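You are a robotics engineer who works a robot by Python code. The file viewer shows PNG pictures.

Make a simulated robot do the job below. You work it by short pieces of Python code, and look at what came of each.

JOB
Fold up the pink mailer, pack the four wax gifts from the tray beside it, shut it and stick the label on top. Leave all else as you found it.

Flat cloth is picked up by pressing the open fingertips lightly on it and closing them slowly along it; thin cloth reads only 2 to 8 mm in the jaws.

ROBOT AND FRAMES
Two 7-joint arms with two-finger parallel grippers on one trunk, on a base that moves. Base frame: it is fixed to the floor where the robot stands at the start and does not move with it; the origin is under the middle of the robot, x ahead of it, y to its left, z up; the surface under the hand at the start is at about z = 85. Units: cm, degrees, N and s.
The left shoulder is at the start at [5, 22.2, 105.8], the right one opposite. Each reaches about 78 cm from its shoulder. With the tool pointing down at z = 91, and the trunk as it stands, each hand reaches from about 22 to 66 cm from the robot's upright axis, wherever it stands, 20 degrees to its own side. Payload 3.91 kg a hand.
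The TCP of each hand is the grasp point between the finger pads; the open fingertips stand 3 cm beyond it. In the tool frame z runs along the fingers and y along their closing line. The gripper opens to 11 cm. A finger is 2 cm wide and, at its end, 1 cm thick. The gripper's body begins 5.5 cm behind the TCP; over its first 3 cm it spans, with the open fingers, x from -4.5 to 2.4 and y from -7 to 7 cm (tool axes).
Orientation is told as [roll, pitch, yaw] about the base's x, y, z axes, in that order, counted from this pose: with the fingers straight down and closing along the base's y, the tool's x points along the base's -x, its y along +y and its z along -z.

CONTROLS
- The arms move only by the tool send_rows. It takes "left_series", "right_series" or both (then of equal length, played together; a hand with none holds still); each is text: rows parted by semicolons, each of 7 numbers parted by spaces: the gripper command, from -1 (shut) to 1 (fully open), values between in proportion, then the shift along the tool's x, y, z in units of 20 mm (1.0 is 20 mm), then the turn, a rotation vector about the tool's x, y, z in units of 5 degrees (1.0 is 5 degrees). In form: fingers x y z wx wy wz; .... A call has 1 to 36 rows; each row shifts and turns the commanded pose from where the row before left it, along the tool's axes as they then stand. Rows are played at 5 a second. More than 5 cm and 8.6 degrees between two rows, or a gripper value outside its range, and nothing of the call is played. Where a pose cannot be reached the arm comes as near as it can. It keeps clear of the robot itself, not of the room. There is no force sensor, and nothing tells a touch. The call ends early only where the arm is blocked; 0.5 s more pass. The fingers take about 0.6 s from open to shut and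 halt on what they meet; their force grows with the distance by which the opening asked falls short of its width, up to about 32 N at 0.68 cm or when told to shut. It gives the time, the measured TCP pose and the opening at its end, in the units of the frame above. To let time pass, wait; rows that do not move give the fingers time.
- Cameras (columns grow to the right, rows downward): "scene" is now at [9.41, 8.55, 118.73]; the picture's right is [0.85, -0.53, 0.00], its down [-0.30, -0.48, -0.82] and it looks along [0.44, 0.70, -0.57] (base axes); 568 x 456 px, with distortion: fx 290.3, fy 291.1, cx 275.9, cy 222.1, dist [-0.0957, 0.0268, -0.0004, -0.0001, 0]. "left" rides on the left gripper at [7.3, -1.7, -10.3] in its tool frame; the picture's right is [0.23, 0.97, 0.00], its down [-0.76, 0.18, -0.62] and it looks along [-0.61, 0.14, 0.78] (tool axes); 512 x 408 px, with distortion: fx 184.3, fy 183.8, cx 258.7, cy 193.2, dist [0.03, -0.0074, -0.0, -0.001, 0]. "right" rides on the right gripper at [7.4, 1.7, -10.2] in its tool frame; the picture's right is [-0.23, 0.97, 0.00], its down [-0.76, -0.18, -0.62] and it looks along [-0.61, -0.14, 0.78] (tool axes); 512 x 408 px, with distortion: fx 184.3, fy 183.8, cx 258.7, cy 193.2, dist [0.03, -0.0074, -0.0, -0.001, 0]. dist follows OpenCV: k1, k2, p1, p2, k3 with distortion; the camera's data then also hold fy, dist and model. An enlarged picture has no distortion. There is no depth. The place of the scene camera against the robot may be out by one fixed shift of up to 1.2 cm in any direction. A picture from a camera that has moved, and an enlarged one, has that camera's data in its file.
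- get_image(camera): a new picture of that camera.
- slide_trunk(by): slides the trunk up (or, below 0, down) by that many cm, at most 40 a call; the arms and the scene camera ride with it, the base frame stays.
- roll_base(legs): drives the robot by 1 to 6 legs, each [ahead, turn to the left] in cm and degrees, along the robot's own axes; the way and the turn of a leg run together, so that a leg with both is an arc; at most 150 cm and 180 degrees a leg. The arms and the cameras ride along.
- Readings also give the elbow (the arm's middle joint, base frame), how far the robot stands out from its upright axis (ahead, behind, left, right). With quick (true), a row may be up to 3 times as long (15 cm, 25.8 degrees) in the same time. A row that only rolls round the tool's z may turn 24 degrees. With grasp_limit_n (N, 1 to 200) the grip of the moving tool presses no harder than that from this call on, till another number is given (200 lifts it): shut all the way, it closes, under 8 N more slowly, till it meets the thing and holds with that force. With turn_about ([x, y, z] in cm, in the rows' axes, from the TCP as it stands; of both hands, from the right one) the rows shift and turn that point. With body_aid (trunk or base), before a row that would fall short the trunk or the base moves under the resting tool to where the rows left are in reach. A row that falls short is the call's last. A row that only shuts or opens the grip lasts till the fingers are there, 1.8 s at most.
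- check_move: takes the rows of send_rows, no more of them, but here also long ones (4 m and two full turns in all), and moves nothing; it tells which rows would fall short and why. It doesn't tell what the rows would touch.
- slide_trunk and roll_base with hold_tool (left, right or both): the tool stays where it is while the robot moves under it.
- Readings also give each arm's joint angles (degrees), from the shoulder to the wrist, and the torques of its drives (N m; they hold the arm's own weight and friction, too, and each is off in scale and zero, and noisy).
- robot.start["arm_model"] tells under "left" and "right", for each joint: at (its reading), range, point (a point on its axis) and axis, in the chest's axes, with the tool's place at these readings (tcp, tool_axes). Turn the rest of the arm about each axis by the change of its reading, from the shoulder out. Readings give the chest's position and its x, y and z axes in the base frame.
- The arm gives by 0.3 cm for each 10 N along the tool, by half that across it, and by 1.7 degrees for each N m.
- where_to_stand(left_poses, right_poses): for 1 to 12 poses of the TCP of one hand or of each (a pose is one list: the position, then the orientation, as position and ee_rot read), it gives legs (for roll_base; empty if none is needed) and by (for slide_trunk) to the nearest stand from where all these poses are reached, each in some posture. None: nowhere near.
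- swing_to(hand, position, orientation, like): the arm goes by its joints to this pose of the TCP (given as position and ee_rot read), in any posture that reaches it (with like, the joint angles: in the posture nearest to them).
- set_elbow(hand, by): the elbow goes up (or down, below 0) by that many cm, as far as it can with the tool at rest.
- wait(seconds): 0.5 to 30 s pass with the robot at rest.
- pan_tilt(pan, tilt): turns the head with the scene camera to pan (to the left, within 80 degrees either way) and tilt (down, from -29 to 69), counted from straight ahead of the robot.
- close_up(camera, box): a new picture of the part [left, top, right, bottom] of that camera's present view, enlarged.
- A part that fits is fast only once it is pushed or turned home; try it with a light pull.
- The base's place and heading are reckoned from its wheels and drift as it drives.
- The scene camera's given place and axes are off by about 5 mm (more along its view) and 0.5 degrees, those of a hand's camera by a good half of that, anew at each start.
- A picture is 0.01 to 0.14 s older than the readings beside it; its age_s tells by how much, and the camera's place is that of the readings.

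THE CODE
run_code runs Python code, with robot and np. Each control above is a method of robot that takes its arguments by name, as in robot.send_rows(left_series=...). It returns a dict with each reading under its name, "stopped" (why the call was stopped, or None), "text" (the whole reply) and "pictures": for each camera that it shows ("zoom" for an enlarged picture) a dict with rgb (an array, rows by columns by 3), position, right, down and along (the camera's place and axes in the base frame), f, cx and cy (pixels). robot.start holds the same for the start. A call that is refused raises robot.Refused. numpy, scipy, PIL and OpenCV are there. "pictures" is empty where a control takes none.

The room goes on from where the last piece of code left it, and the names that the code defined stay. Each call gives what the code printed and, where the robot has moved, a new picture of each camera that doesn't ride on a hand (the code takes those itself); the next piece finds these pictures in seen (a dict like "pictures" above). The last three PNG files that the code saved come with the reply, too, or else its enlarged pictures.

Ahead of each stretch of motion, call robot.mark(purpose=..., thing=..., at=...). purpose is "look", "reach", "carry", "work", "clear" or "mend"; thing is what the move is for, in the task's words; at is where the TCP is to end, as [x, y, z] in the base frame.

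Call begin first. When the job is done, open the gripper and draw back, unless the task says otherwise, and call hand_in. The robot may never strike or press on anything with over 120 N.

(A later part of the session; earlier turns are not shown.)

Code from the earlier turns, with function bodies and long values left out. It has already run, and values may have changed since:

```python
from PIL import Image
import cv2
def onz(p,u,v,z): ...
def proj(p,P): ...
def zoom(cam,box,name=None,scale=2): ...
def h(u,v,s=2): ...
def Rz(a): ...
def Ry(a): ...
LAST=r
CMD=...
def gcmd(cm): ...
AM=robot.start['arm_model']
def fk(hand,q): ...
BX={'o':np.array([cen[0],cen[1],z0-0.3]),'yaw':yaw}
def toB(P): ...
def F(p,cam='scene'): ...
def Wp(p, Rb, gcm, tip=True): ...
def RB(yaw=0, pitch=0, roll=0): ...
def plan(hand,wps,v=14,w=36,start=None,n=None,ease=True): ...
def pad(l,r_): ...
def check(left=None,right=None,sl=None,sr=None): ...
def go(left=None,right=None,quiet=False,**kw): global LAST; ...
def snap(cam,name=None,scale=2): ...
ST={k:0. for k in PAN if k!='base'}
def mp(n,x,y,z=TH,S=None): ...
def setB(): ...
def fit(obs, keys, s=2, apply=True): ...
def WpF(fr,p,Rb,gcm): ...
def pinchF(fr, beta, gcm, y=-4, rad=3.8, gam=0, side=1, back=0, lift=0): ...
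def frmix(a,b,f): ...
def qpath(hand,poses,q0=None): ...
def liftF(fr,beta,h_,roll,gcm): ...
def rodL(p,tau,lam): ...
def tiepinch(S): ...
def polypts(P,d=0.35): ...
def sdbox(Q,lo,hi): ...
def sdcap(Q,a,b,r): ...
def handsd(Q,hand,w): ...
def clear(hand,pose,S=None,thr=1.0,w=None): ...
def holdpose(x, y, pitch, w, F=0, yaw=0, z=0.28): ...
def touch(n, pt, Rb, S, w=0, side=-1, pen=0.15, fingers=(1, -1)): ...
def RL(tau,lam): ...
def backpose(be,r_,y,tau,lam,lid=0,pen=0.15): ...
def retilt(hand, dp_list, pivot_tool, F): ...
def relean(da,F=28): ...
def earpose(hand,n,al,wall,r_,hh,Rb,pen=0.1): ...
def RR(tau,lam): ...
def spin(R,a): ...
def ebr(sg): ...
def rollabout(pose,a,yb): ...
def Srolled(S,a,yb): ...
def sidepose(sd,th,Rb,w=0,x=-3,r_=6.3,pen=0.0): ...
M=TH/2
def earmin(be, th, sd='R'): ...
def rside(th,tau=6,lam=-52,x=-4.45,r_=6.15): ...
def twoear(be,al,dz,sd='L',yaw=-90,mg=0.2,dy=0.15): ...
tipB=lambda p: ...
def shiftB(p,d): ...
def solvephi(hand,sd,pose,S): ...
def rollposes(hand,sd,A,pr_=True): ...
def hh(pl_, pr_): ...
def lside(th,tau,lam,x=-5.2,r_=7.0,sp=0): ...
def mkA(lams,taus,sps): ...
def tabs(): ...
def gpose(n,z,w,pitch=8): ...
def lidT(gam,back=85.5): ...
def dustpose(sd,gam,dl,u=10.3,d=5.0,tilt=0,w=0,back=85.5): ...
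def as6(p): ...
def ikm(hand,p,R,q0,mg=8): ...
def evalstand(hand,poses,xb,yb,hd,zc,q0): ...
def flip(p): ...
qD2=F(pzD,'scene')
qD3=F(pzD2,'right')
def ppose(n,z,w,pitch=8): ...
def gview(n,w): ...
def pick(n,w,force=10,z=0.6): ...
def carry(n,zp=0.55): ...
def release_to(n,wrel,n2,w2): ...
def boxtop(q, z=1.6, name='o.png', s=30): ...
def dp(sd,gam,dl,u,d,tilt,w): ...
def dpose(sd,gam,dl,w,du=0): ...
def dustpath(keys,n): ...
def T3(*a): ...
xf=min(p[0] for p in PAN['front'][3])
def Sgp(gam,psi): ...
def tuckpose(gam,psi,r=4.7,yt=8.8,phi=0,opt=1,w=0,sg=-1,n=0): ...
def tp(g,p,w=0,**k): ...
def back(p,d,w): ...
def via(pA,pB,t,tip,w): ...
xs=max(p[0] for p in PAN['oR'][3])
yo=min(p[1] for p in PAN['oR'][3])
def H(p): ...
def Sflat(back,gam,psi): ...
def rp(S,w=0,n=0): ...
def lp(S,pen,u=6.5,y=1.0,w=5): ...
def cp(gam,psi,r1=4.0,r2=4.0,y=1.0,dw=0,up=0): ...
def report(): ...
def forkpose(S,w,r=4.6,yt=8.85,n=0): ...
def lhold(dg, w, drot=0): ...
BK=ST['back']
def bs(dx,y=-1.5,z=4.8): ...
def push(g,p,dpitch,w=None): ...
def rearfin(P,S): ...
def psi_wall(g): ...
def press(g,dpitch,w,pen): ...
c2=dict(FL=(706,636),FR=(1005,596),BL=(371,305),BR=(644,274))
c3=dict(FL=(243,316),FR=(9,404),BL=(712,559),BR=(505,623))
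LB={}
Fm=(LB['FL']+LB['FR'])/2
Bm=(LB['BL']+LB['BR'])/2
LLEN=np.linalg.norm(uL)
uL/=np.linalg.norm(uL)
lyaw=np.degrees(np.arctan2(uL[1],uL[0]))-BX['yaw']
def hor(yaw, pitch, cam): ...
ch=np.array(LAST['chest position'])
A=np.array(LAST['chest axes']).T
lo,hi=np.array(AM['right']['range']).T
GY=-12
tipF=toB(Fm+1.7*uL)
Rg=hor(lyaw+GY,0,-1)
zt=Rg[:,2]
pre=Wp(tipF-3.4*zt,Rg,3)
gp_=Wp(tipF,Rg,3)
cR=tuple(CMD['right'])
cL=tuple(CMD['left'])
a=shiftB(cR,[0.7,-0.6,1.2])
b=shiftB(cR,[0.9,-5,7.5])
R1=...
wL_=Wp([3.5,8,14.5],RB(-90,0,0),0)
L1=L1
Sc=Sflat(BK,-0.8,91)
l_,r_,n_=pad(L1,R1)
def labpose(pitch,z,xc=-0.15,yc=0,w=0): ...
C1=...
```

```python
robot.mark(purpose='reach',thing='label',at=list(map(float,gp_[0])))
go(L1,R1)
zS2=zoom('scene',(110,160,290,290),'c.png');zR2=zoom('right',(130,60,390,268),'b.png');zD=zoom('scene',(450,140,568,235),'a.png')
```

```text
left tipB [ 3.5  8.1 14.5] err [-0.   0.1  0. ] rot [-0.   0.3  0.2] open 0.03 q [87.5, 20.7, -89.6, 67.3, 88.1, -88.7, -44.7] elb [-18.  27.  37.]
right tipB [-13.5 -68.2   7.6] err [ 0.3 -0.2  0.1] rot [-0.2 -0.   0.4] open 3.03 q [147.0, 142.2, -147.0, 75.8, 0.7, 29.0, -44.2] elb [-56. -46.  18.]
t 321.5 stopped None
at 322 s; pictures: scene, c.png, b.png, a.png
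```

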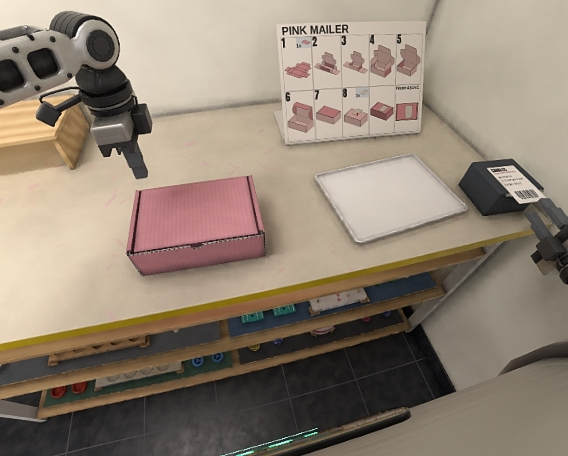

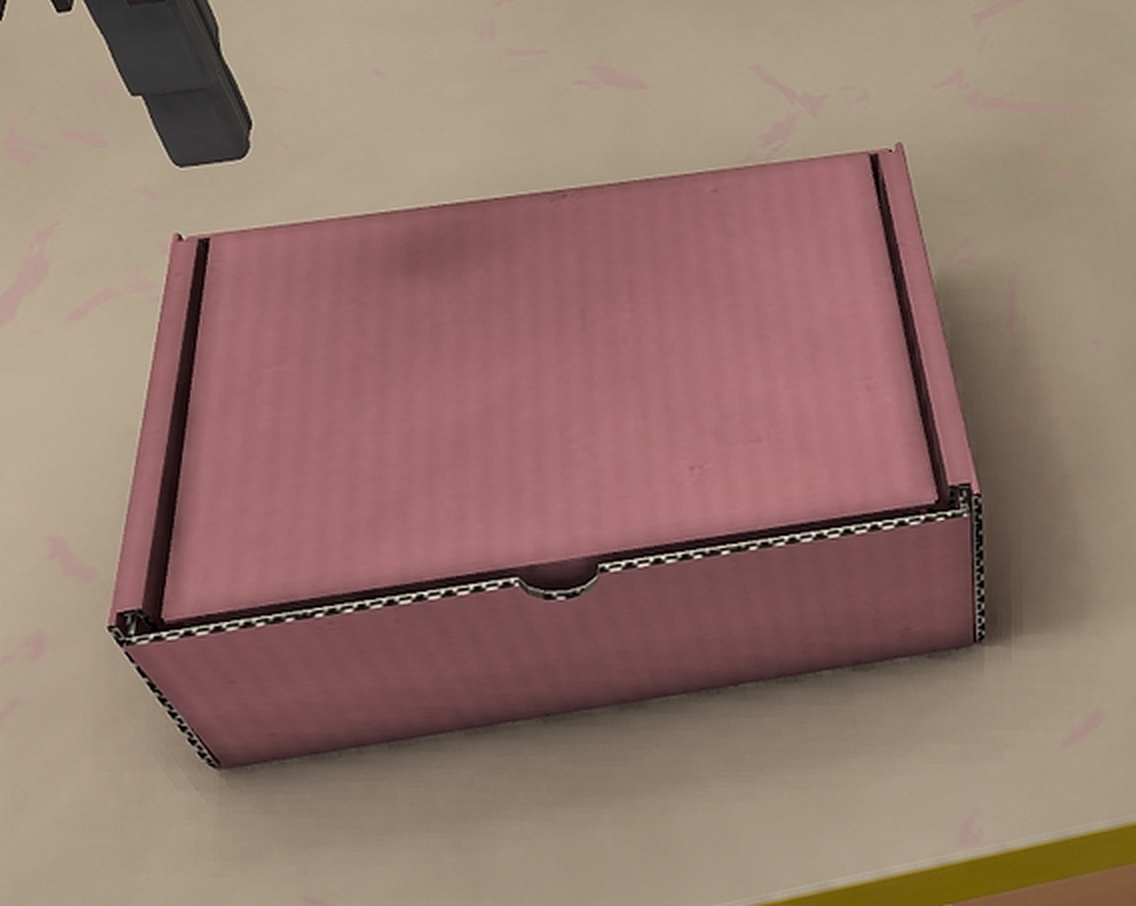

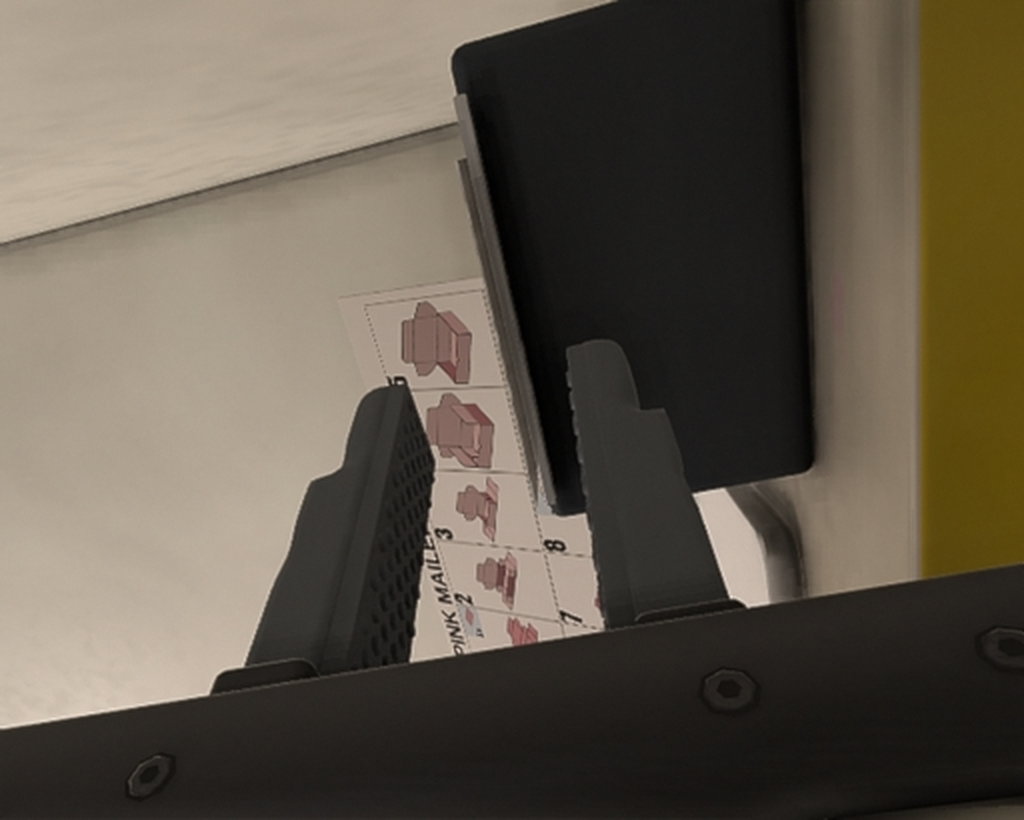

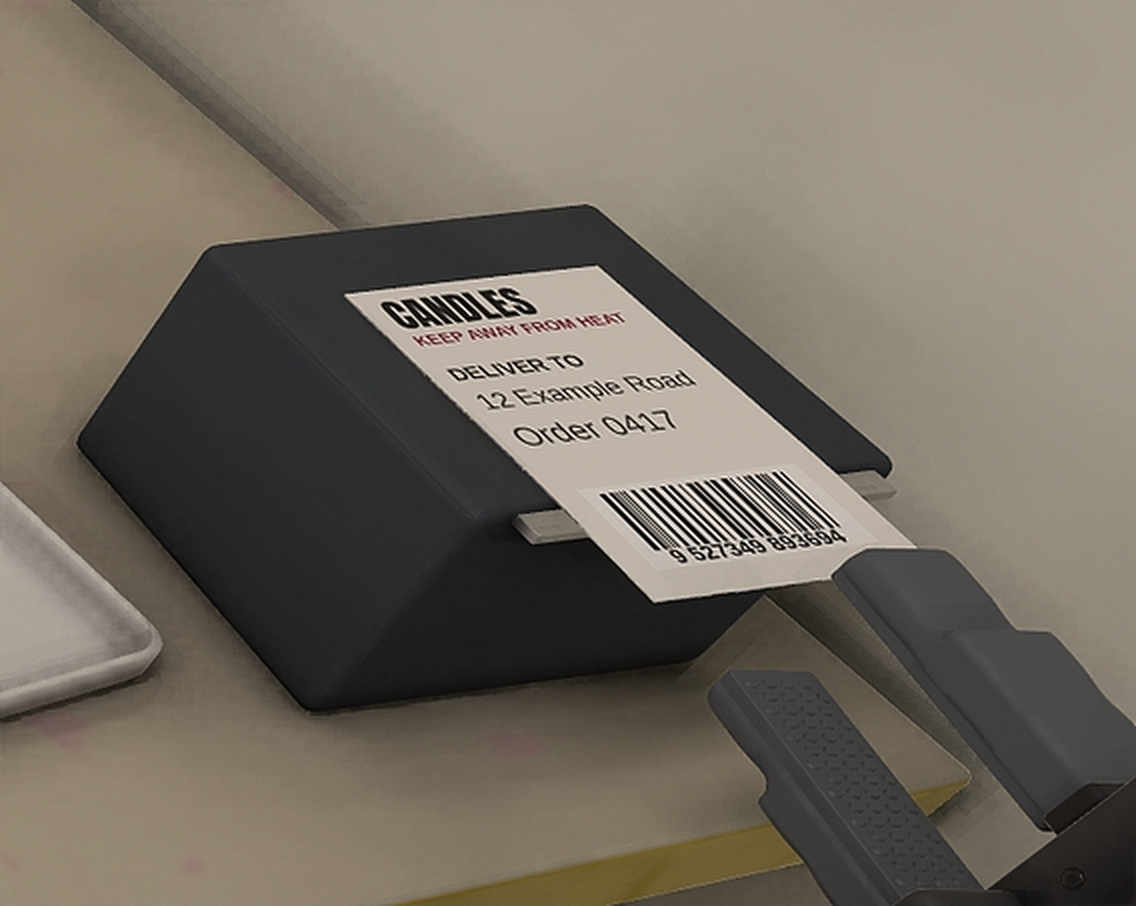

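```python
np.set_printoptions(precision=2)
for k in('FL','FR'): print(k,(proj(F(zR2,'right'),LB[k][None])+.5)*2-.5,(proj(F(zD,'scene'),LB[k][None])+.5)*2-.5)
print(toB(T3((zR2,459,161),(qD2,*c2['FR']))[0]) if False else toB(T3((F(zR2,'right'),459,161),(qD2,*c2['FR']))[0]))
ST.update(Sflat(BK,-1,91))
obs=[(zS2,'scene',(163,621),'lid',(30.25,10.75,0)),(zS2,'scene',(939,499),'lid',(30.25,-10.75,0)),(zS2,'scene',(210,238),'lid',(15.31,10.85,0)),(zS2,'scene',(869,154),'lid',(15.31,-10.85,0)),
(zS2,'scene',(124,641),'front',(xf,11.58,M)),(zS2,'scene',(968,512),'front',(xf,-11.58,M)),(zS2,'scene',(300,754),'front',(-7.65,-8,0),(-7.65,8,0)),(zS2,'scene',(950,650),'front',(-7.65,-8,0),(-7.65,8,0)),
(zS2,'scene',(900,145),'oR',(xs,yo,M)),(zS2,'scene',(177,235),'oL',(xs,-yo,M))]
so=fit(obs,['x','y','yaw','lid']);print(toB([ST['x'],ST['y'],85.05]),ST['yaw']-BX['yaw'],180-ST['back']-ST['lid'])
C1=plan('right',[shiftB(gp_,[-2.5,0,2.5]),Wp([-10,-58,14.5],hor(GY+5,6,-1),0),Wp([-3,-35,15.5],hor(GY+12,14,-1),0),Wp([-3.5,-12,14],hor(GY+6,10,-1),0),labpose(9,11.5),labpose(9,9.4)],v=20,start=gp_)
print(check(None,plan('right',[gp_],n=3)+C1))
```

```text
FL [[537.96 505.63]] [[656.05 605.12]]
FR [[456.06 168.84]] [[935.06 566.86]]
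[-12.29 -72.71   7.49]
fit {'x': 41.27, 'y': 57.95, 'yaw': 20.23, 'lid': 88.2} max res 0.08
[-0.45 -0.07  0.  ] -0.9005167407663102 -0.8195259418850327
25 rows (step 1): every row is in reach
at 322 s; pictures: scene
```

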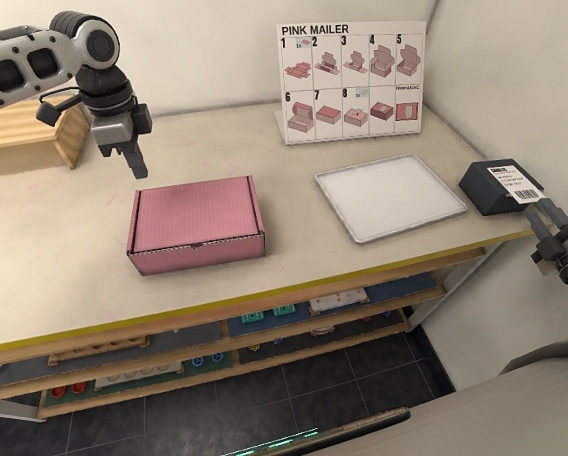

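```python
gp2=shiftB(gp_,[-0.2,0.1,-0.08])
R1=plan('right',[(gp2[0],gp2[1],gcmd(1.6))],n=4)
go(None,R1,quiet=True)
go(None,[(gp2[0],gp2[1],-1)])
zR2=zoom('right',(130,60,390,268),'b.png');zD=zoom('scene',(450,140,568,235),'a.png')
```

```text
left tipB [ 3.47  8.09 14.51] err [-0.01  0.09  0.01] rot [-0.    0.3   0.17] open 0.03 q [87.5, 20.7, -89.6, 67.3, 88.2, -88.8, -44.7] elb [-18.  27.  37.]
right tipB [-10.52 -68.76   7.76] err [0.16 0.06 0.31] rot [-0.24 -0.14 -0.01] open 0.02 q [155.4, 142.4, -147.4, 71.7, -10.2, 27.6, -37.1] elb [-53. -46.  17.]
t 323.7 stopped None
at 324 s; pictures: scene, b.png, a.png
```

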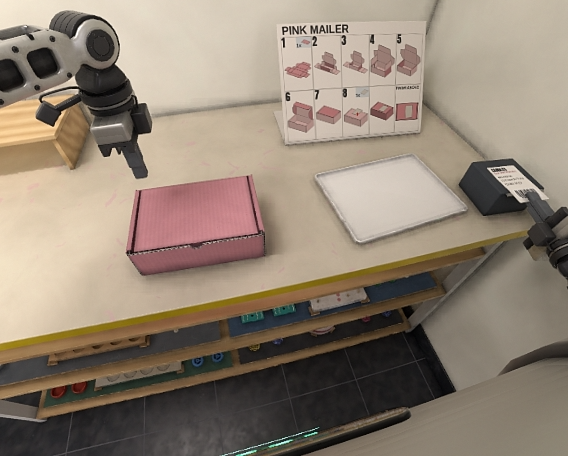

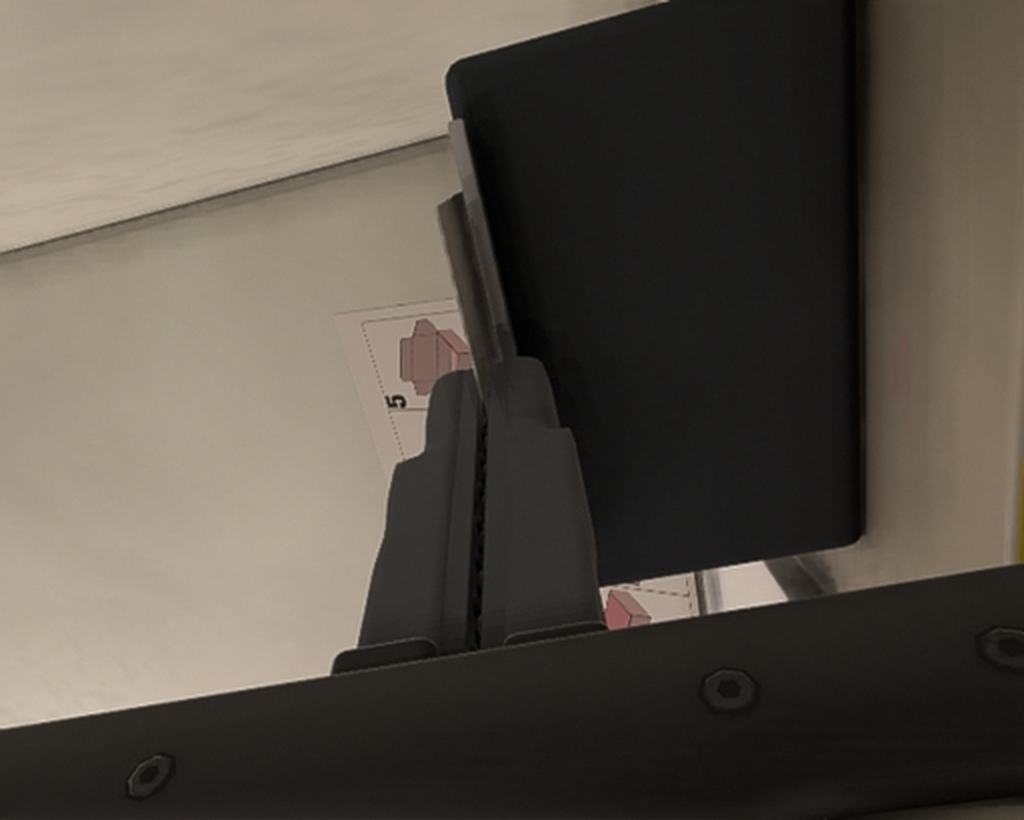

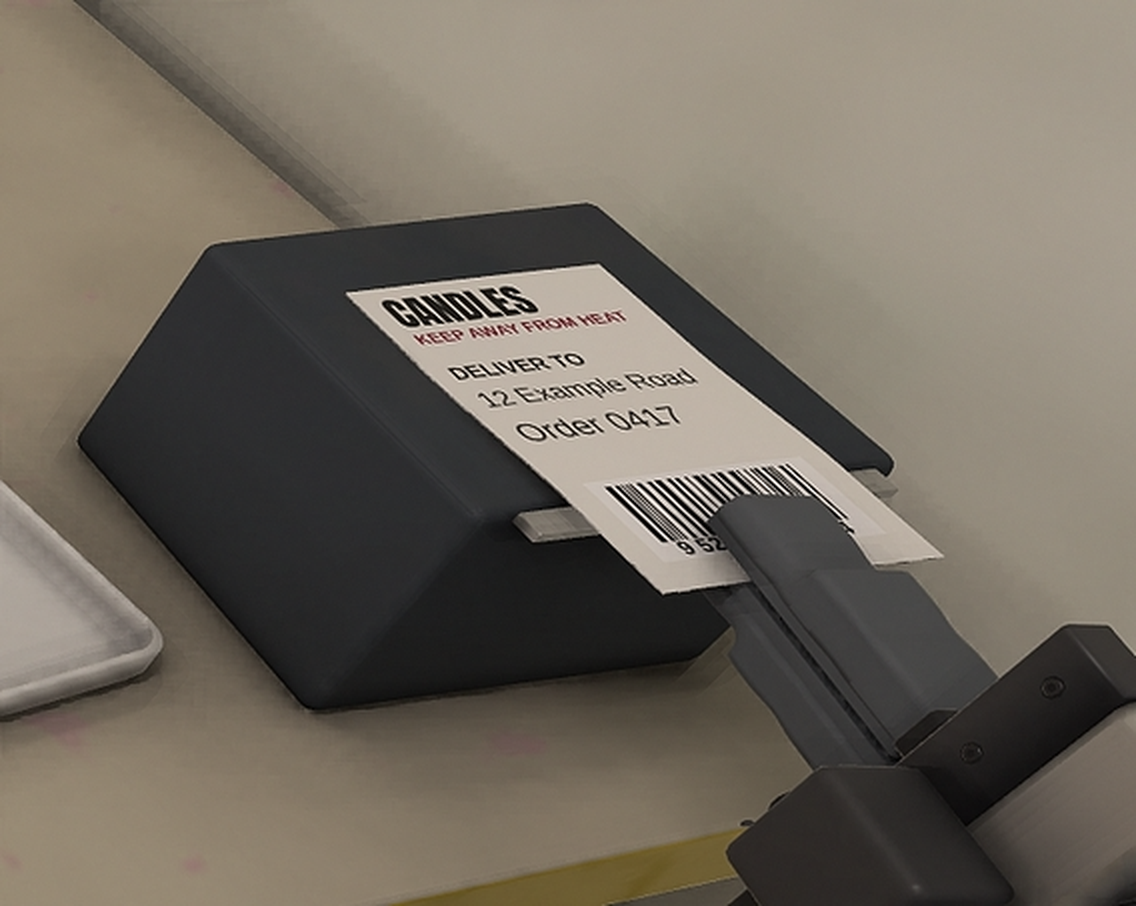

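```python
cR=tuple(CMD['right'])
P=shiftB(cR,[-1.0,0.1,2.4]);R1=plan('right',[P],n=5)
robot.mark(purpose='carry',thing='label',at=list(map(float,labpose(9,9.4)[0])))
go(None,R1)
zR2=zoom('right',(130,20,390,228),'b.png');zD=zoom('scene',(450,140,568,235),'a.png')
```

```text
left tipB [ 3.47  8.09 14.51] err [-0.01  0.09  0.01] rot [-0.    0.3   0.17] open 0.03 q [87.5, 20.7, -89.6, 67.3, 88.2, -88.8, -44.7] elb [-18.  27.  37.]
right tipB [-11.48 -68.75  10.09] err [ 0.2  -0.03  0.24] rot [-0.34 -0.12 -0.01] open 0.02 q [149.9, 141.7, -144.4, 78.0, -9.4, 24.6, -34.9] elb [-55. -46.  18.]
t 324.9 stopped None
at 325 s; pictures: scene, b.png, a.png
```

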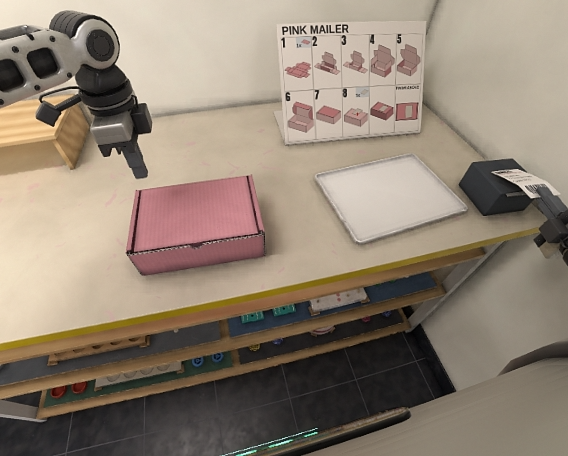

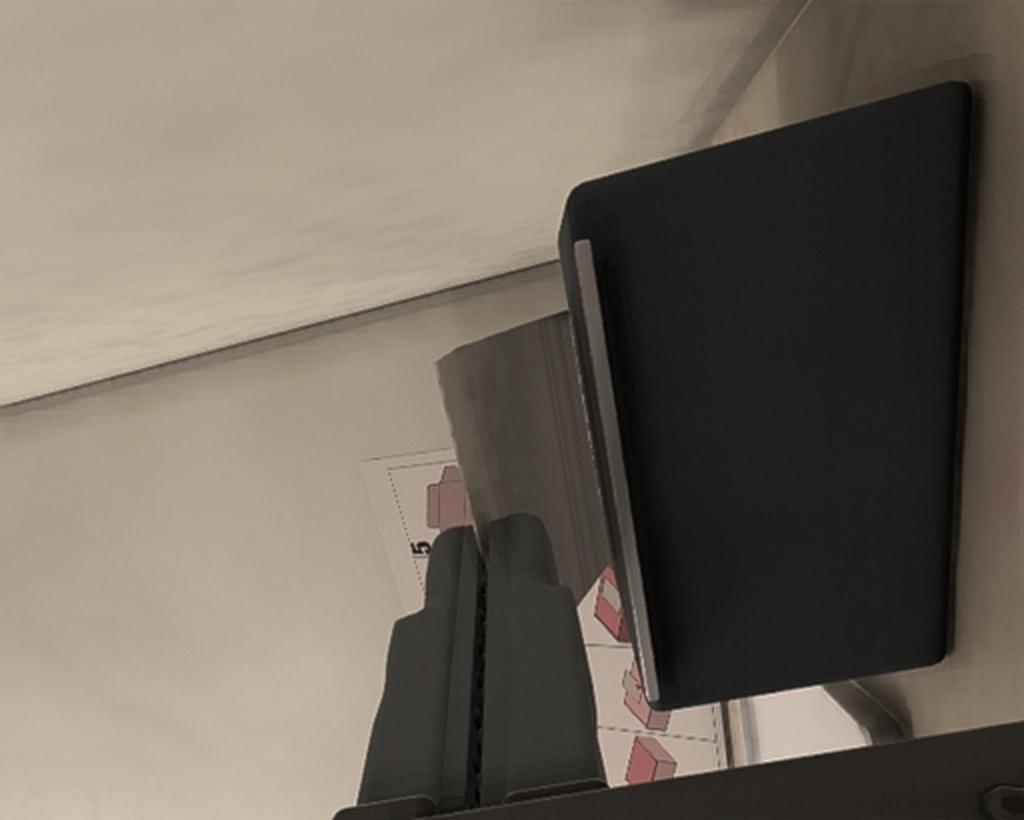

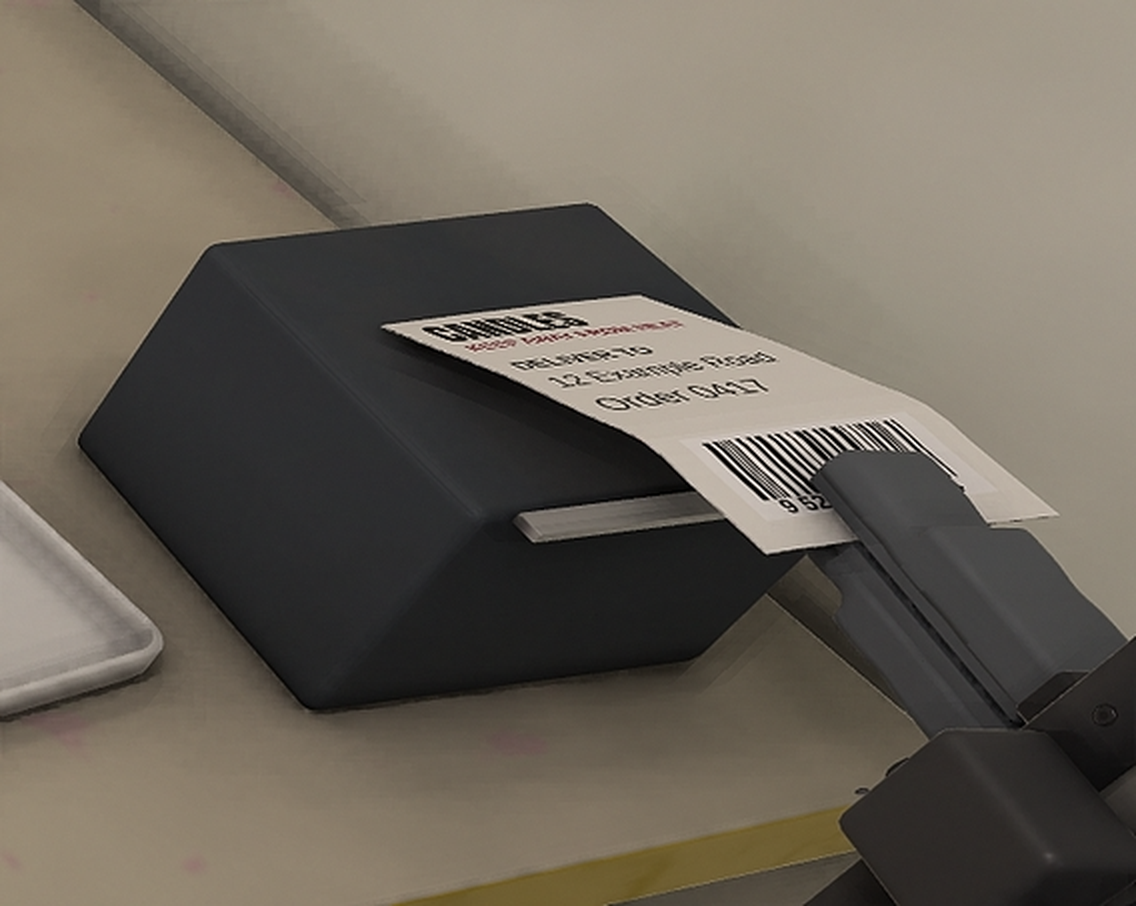

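```python
setB();cR=tuple(CMD['right'])
def labpose(pitch,z,dx=0,yc=0,w=0,dyaw=0):
    return Wp([-0.15-LLEN/2+1.65+dx,yc+0.1,z],Rz(dyaw)@Ry(pitch)@hor(GY,0,-1),w)
for pm in(14,8,0):
    C1=plan('right',[shiftB(cR,[-1.0,1.5,4.0])+(10,),Wp([-9,-57,16],hor(GY+5,pm*0.4,-1),0),Wp([-2,-35,17],hor(GY+12,pm,-1),0),Wp([-2.5,-12,16.5],hor(GY+6,pm*0.6,-1),0),labpose(3,14.5,0.6)+(12,)],v=20)
    ext=plan('right',[labpose(6,9.3)],start=C1[-1],n=3)
    print(pm,check(None,C1+ext),hh(CMD['left'],C1[-1]))
```

```text
14 26 rows (step 1): right hand would fall short: row 8, 9, 10, 11, 12, 13, 14, 15, 16, 17, 18, 19, 20, 21, 22, 23, 24, 25, 26 (row 8: joint 2, 3 at its end (1 is at the shoulder); short by 3.6 cm and 2.0 degrees; another posture of the arm reaches the last pose; with body_aid the robot looks for a place from which the rows are in reach) 8.6
8 26 rows (step 1): right hand would fall short: row 7, 8, 9, 10, 11, 12, 13, 14, 15, 16, 17, 18, 19, 20, 21, 22, 23, 24, 25, 26 (row 7: joint 3 at its end (1 is at the shoulder); short by 2.5 cm and 1.0 degrees; another posture of the arm reaches the last pose; with body_aid the robot looks for a place from which the rows are in reach) 8.6
0 26 rows (step 1): right hand would fall short: row 7, 8, 9, 10, 11, 12, 13, 14, 15, 16, 17, 18, 19, 20, 21, 22, 23, 24, 25, 26 (row 7: joint 2, 3 at its end (1 is at the shoulder); short by 2.8 cm and 1.0 degrees; another posture of the arm reaches the last pose; with body_aid the robot looks for a place from which the rows are in reach) 8.6
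at 325 s; pictures: scene
```

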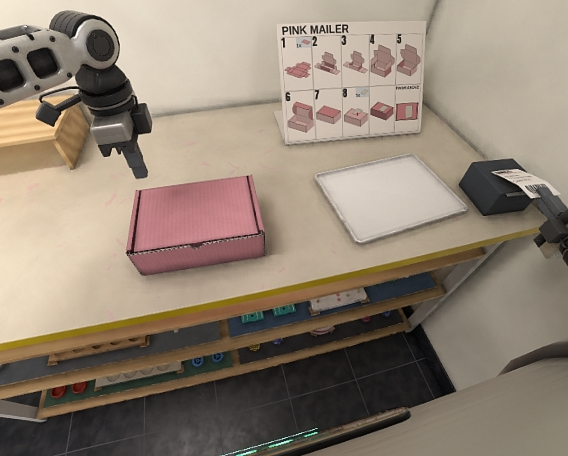

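```python
np.set_printoptions(precision=0)
q0=np.array(LAST['right_joint angles']);ch=np.array(LAST['chest position']);A=np.array(LAST['chest axes']).T
goal=labpose(3,14.5,0.6)
for qs in([4,-15,-51,86,-82,-70,-17],[30,-5,-75,90,-55,-90,0],[50,-2,-100,91,-25,-105,12]):
    q1,e=ikm('right',A.T@(goal[0]-ch),A.T@goal[1],np.array(qs,float));print('goal q',q1,round(e,2))
    for t in np.linspace(0,1,9):
        p,R,_=fk('right',q0+(q1-q0)*t);P=ch+A@p;Rw=A@R;print('  ',toB(P+3*Rw[:,2]),np.round(100*Rz(-BX['yaw'])@Rw[:,2]))
res=[]
for xm in(-8,-3,2):
  for pm in(10,25,40):
    for zm in(14,18):
        C1=plan('right',[shiftB(cR,[-1.0,1.5,3.5])+(10,),Wp([(xm-13)/2,-57,zm],hor(GY+3,pm*0.6,-1),0),Wp([xm,-38,zm+1],hor(GY+12,pm,-1),0),Wp([(xm-3)/2,-14,17],hor(GY+8,pm*0.5,-1),0),goal+(12,)],v=20)
        ext=plan('right',[labpose(6,9.3)],start=C1[-1],n=3);t_=check(None,C1+ext)
        print(xm,pm,zm,t_[:30],t_[t_.find('(row'):][:60] if 'every' not in t_ else 'OK')
```

```text
goal q [  5. -13. -53.  91. -85. -69. -18.] 0.0
   [-10. -69.  10.] [ 97. -23.   0.]
   [ -9. -76.  19.] [ 94. -30. -15.]
   [ -0. -73.  27.] [ 95. -28. -16.]
   [ 12. -60.  28.] [ 98. -12. -13.]
   [ 18. -40.  23.] [99. 14. -8.]
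   [ 16. -20.  17.] [94. 34.  2.]
   [ 9. -5. 15.] [92. 36. 15.]
   [ 2.  1. 16.] [97. 15. 17.]
   [-4.  0. 14.] [ 98. -21.  -5.]
goal q [ 30.  -2. -78.  91. -59. -96.  -9.] 0.0
   [-10. -69.  10.] [ 97. -23.   0.]
   [ -9. -77.  18.] [ 93. -34. -15.]
   [ -2. -77.  26.] [ 90. -41. -14.]
   [  8. -68.  30.] [ 93. -35.  -6.]
   [ 17. -53.  28.] [ 98. -20.   3.]
   [ 19. -34.  23.] [99. -3. 10.]
   [ 14. -18.  18.] [99.  5. 15.]
   [ 6. -6. 15.] [99. -3. 13.]
   [-4.  0. 14.] [ 98. -21.  -5.]
goal q [  45.   -1.  -92.   91.  -42. -107.    1.] 0.0
   [-10. -69.  10.] [ 97. -23.   0.]
   [ -9. -76.  17.] [ 92. -36. -15.]
   [ -3. -77.  25.] [ 88. -45. -15.]
   [  7. -70.  30.] [ 90. -44.  -6.]
   [ 16. -57.  30.] [ 94. -34.   4.]
   [ 19. -40.  25.] [ 97. -20.  11.]
   [ 16. -23.  20.] [ 98. -11.  14.]
   [ 7. -9. 16.] [ 99. -12.  11.]
   [-4.  0. 14.] [ 98. -21.  -5.]
-8 10 14 26 rows (step 1): right hand w (row 7: joint 2, 3 at its end (1 is at the shoulder); short 
-8 10 18 26 rows (step 1): every row is OK
-8 25 14 26 rows (step 1): every row is OK
-8 25 18 26 rows (step 1): right hand w (row 11: joint 4 at its end (1 is at the shoulder); short by
-8 40 14 27 rows (step 1): every row is OK
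-8 40 18 27 rows (step 1): right hand w (row 12: joint 4 at its end (1 is at the shoulder); short by
-3 10 14 26 rows (step 1): right hand w (row 6: joint 3 at its end (1 is at the shoulder); short by 
-3 10 18 26 rows (step 1): every row is OK
-3 25 14 26 rows (step 1): every row is OK
-3 25 18 27 rows (step 1): every row is OK
-3 40 14 27 rows (step 1): every row is OK
-3 40 18 27 rows (step 1): every row is OK
2 10 14 27 rows (step 1): right hand w (row 5: joint 3 at its end (1 is at the shoulder); short by 
2 10 18 27 rows (step 1): right hand w (row 8: joint 2, 3 at its end (1 is at the shoulder); short 
2 25 14 27 rows (step 1): right hand w (row 7: joint 2, 3 at its end (1 is at the shoulder); short 
2 25 18 27 rows (step 1): every row is OK
2 40 14 27 rows (step 1): every row is OK
2 40 18 27 rows (step 1): every row is OK
at 325 s; pictures: scene
```

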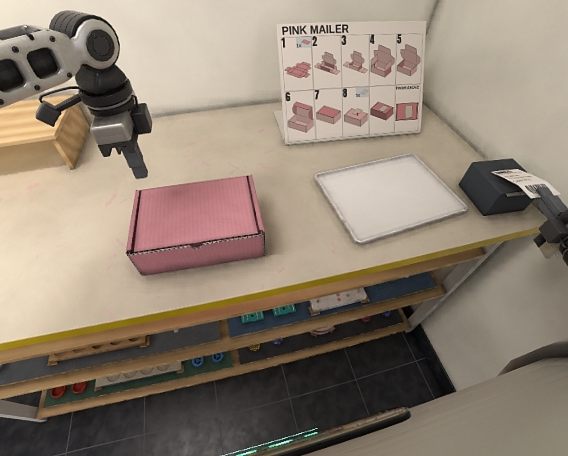

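```python
np.set_printoptions(precision=1)
xm,pm,zm=-3,32,18;goal=labpose(3,16,0.8)
C1=plan('right',[shiftB(cR,[-1.0,1.5,3.8])+(10,),Wp([(xm-13)/2,-57,zm],hor(GY+3,pm*0.6,-1),0),Wp([xm,-38,zm+1],hor(GY+12,pm,-1),0),Wp([(xm-3)/2,-14,18],hor(GY+8,pm*0.45,-1),0),goal+(12,)],v=20)
ext=plan('right',[labpose(6,9.3)],start=C1[-1],n=3);t_=check(None,C1+ext);print(t_,hh(CMD['left'],goal))
if 'every row' in t_:
    go(None,C1)
    zS2=zoom('scene',(110,140,290,290),'c.png');pR=snap('right','b.png');pL=snap('left','a.png')
```

```text
27 rows (step 1): every row is in reach 8.1
left tipB [ 3.8  8.2 14.5] err [-0.   0.1  0. ] rot [-0.   0.3  0.2] open 0.03 q [87.5, 20.7, -89.6, 67.3, 88.1, -88.7, -44.7] elb [-18.  27.  37.]
right tipB [-3.4  0.2 15.8] err [-0.   0.1 -0.2] rot [-0.3  0.1  0.1] open 0.02 q [58.3, -2.4, -103.6, 92.7, -25.0, -115.2, 10.4] elb [-20. -23.  22.]
t 330.3 stopped None
at 330 s; pictures: scene, c.png, b.png, a.png
```

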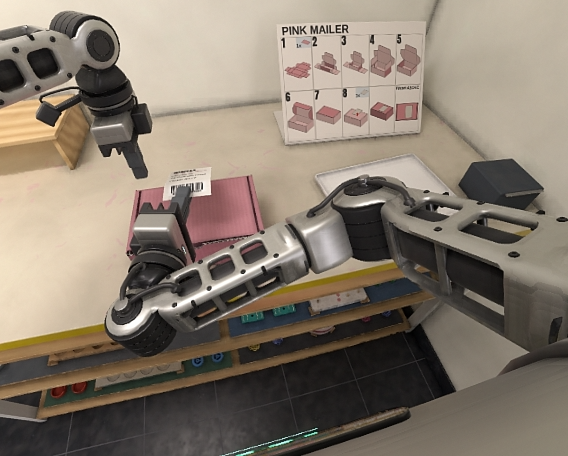

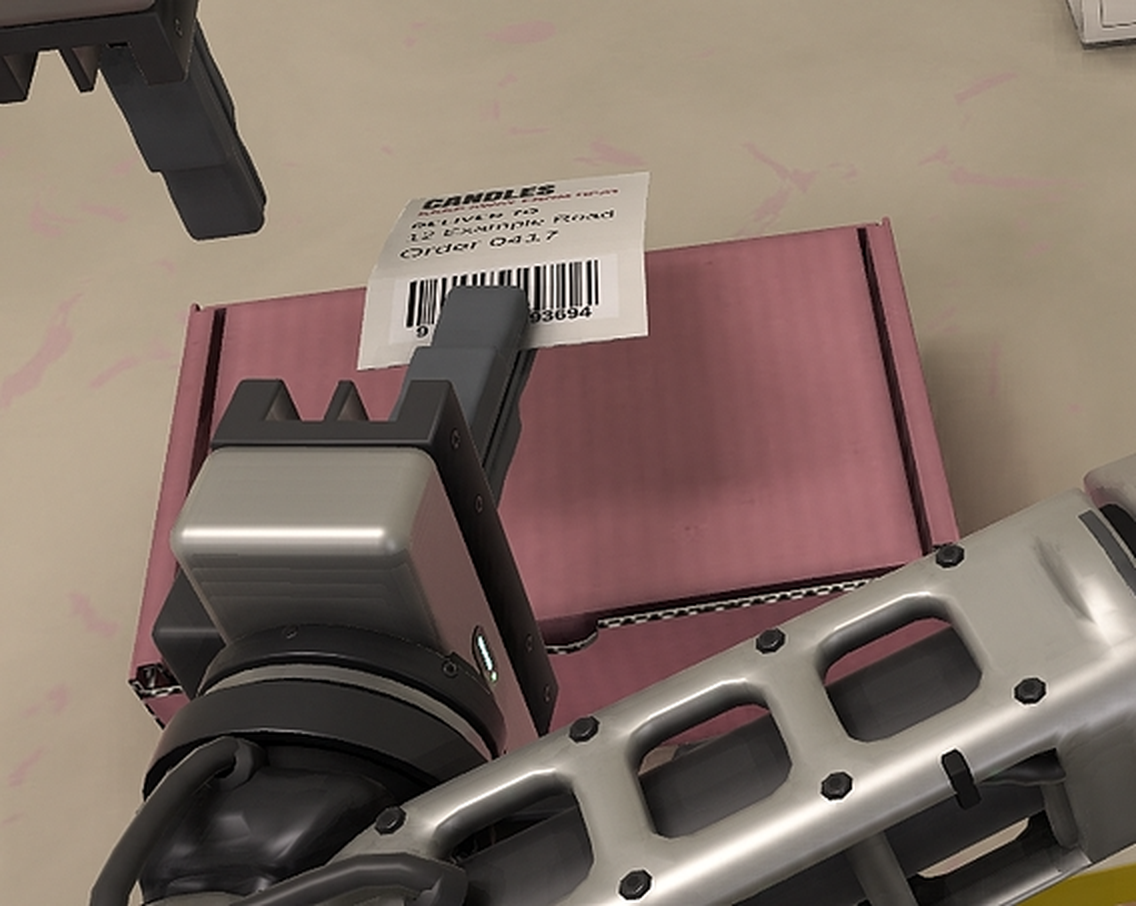

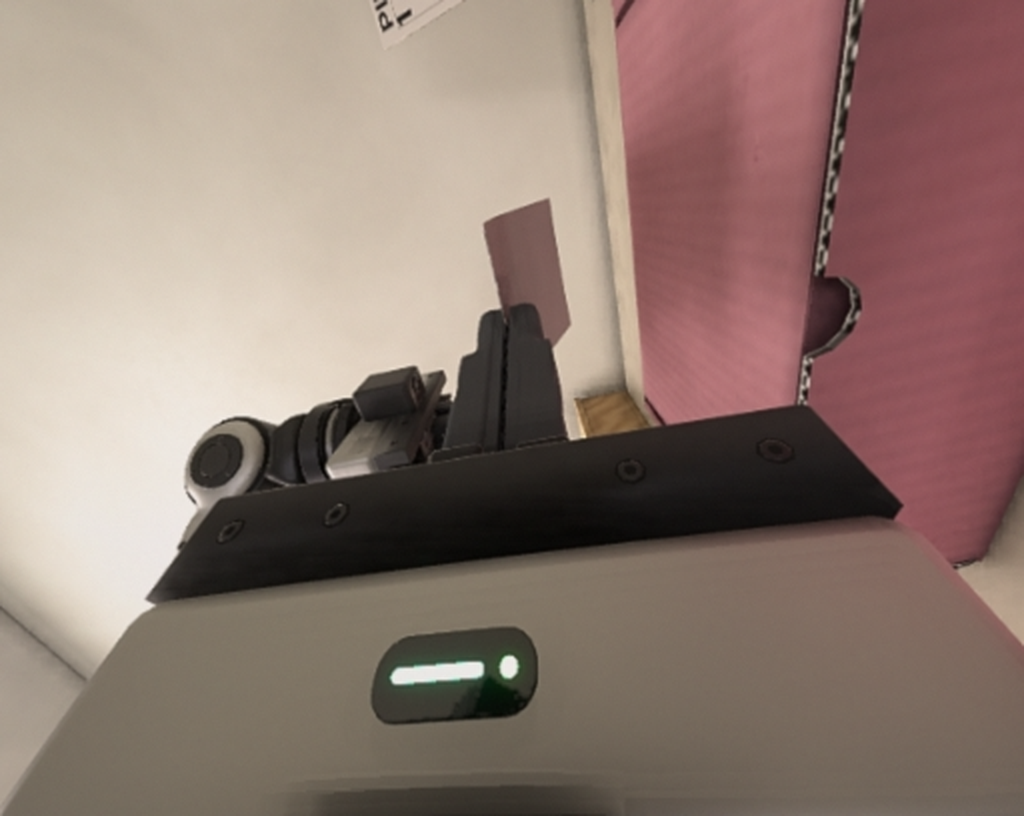

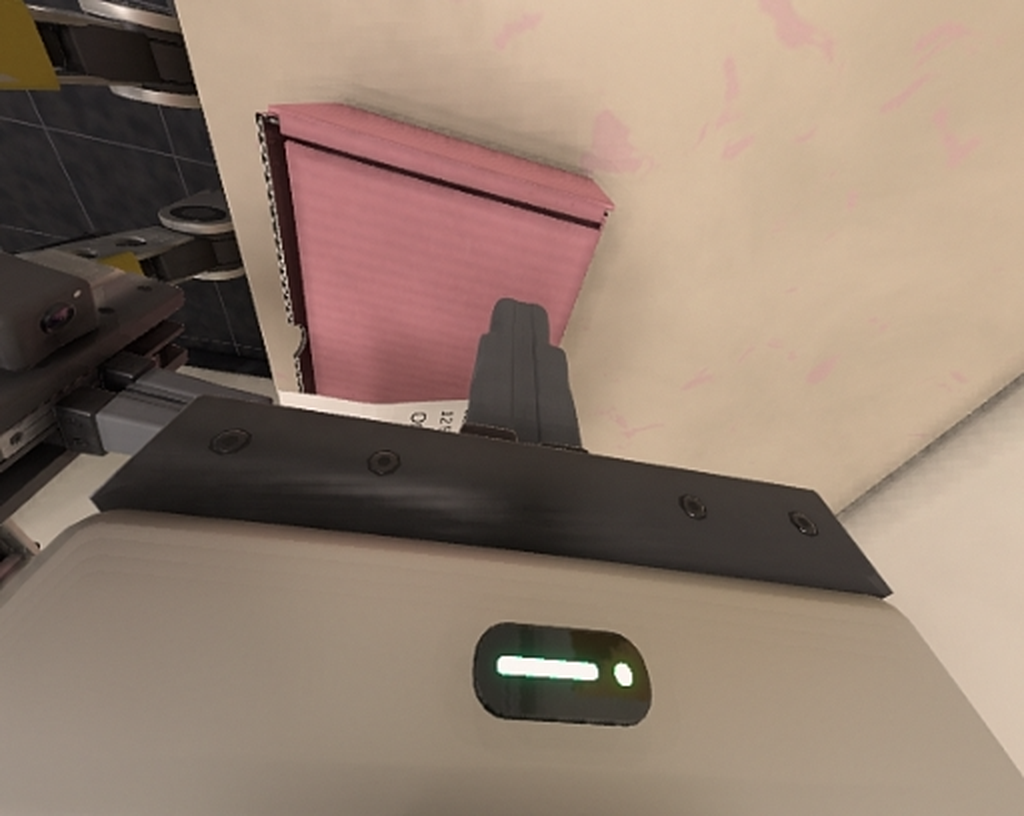

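```python
np.set_printoptions(precision=2)
zR2=zoom('right',(210,85,320,185),'b.png');zS3=zoom('scene',(150,155,225,210),'c.png')
```

```text
at 330 s; pictures: b.png, c.png
```

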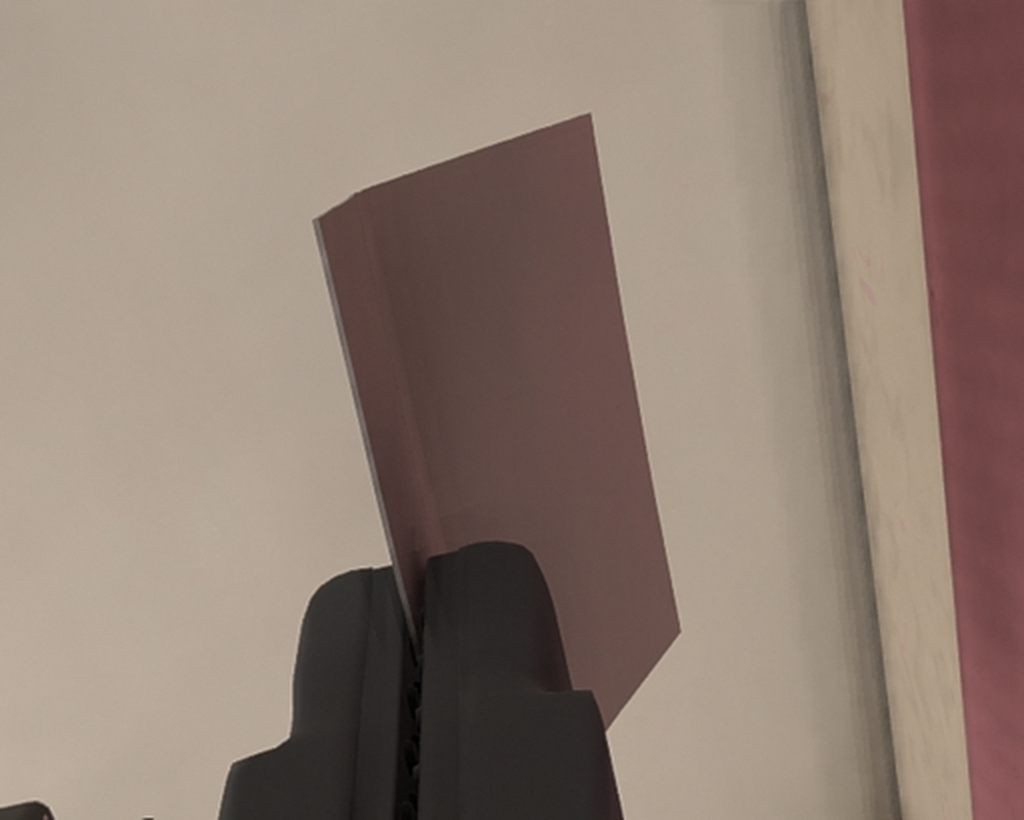

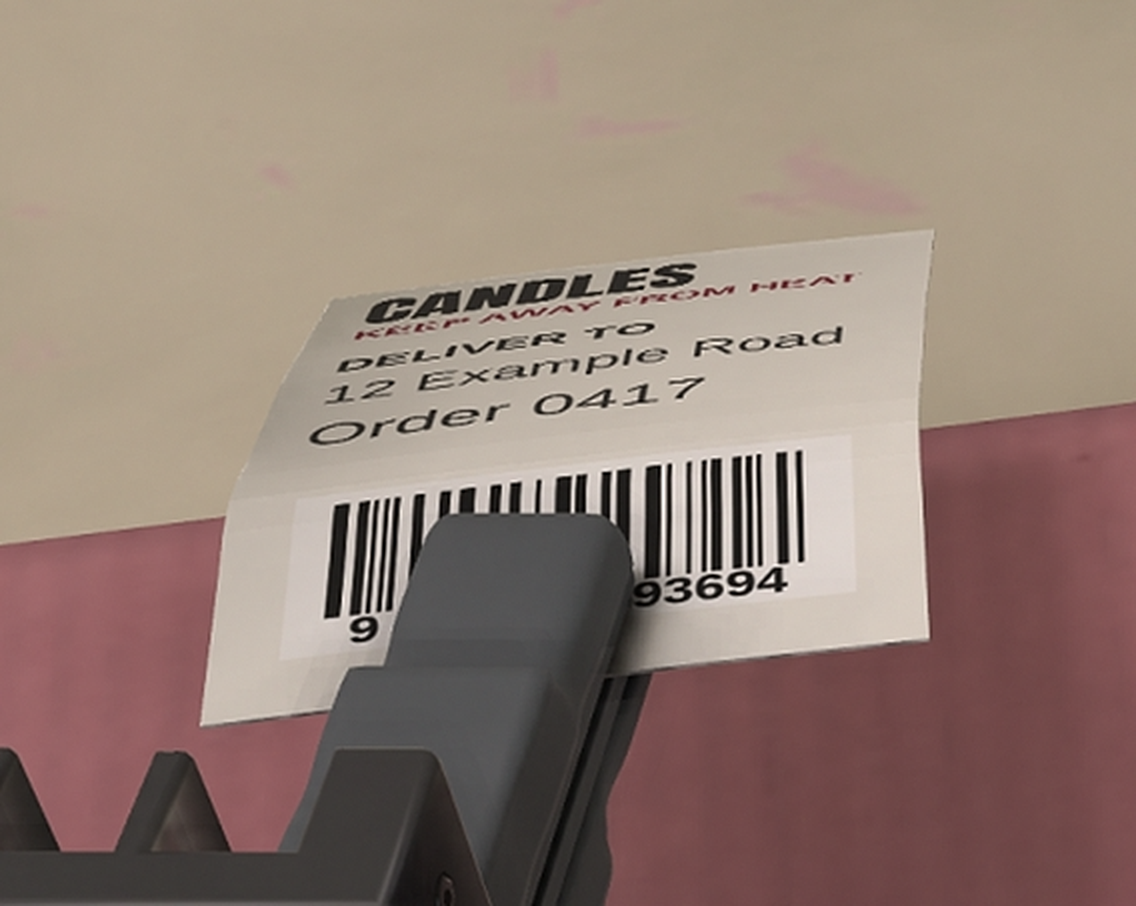

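```python
qr=F(zR2,'right');qs=F(zS3,'scene')
for nm,a,b_ in(('FR',(316,219),(929,639)),('BR',(591,114),(934,229)),('BL',(680,631),(329,299))):
    r=T3((qr,*a),(qs,*b_));print(nm,toB(r[0]),np.round(r[1],2))
print('FL',toB(onz(qs,*h(201,725),85.05+15.95)),'FR',toB(onz(qs,*h(929,639),85.05+15.95)))
print([toB(mp('lid',x,y,0)) for x,y in((15.31,0),(30.25,0))])
```

```text
FR [-5.04 -3.93 15.96] [0.08 0.08]
BR [ 5.66 -4.11 12.91] [0.07 0.07]
BL [ 5.73  3.44 12.88] [0.03 0.03]
FL [-4.87  3.57 15.95] FR [-5.03 -4.01 15.95]
[array([ 7.3 , -0.  ,  7.92]), array([-7.64,  0.  ,  7.71])]
at 330 s; pictures: none, as the robot has not moved
```

```python
t0=tipB(CMD['right']);print(t0)
def lb(p,pitch,w=0): return Wp(p,Rz(0.4)@Ry(pitch)@hor(GY,0,-1),w)
x0,y0=t0[0],t0[1]+0.28
R1=plan('right',[lb([x0-0.2,y0,12.2],3)+(9,),lb([x0-0.22,y0,11.0],3)+(4,),lb([x0-0.6,y0,10.0],5)+(3,),lb([x0-0.75,y0,9.45],7)+(3,)])
Lp=plan('left',[Wp([3.6,3,11.5],RB(-90,0,0),0),Wp([3.6,0,9.8],RB(-90,0,0),0)],n=6);L1=[tuple(CMD['left'])]*(len(R1)-5)+Lp
t_=check(L1,R1);print(t_,hh(L1[-1],R1[-1]),clear('right',R1[-1],ST,thr=0.8))
if 'every row' in t_:
    robot.mark(purpose='carry',thing='label',at=list(map(float,R1[-1][0])))
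    go(L1,R1)
    zS2=zoom('scene',(110,160,290,290),'c.png');zR2=zoom('right',(190,60,350,200),'b.png');zL2=zoom('left',(80,60,340,260),'a.png')
```

```text
[-3.35  0.1  16.  ]
9 rows (step 1): every row is in reach 6.4 {'front:f+': 0.42, 'lid:f+': 0.48, 'tuck:f+': 0.66}
left tipB [3.59 0.32 9.81] err [0.01 0.31 0.01] rot [0.1  0.4  0.07] open 0.03 q [82.7, 7.5, -90.8, 58.0, 85.0, -84.9, -41.5] elb [-17.  20.  35.]
right tipB [-4.11  0.45  9.3 ] err [-0.01  0.08 -0.15] rot [-0.33  0.12 -0.02] open 0.02 q [42.7, -1.8, -95.7, 85.2, -38.1, -105.4, 6.5] elb [-24. -24.  16.]
t 332.4 stopped None
at 332 s; pictures: scene, c.png, b.png, a.png
```

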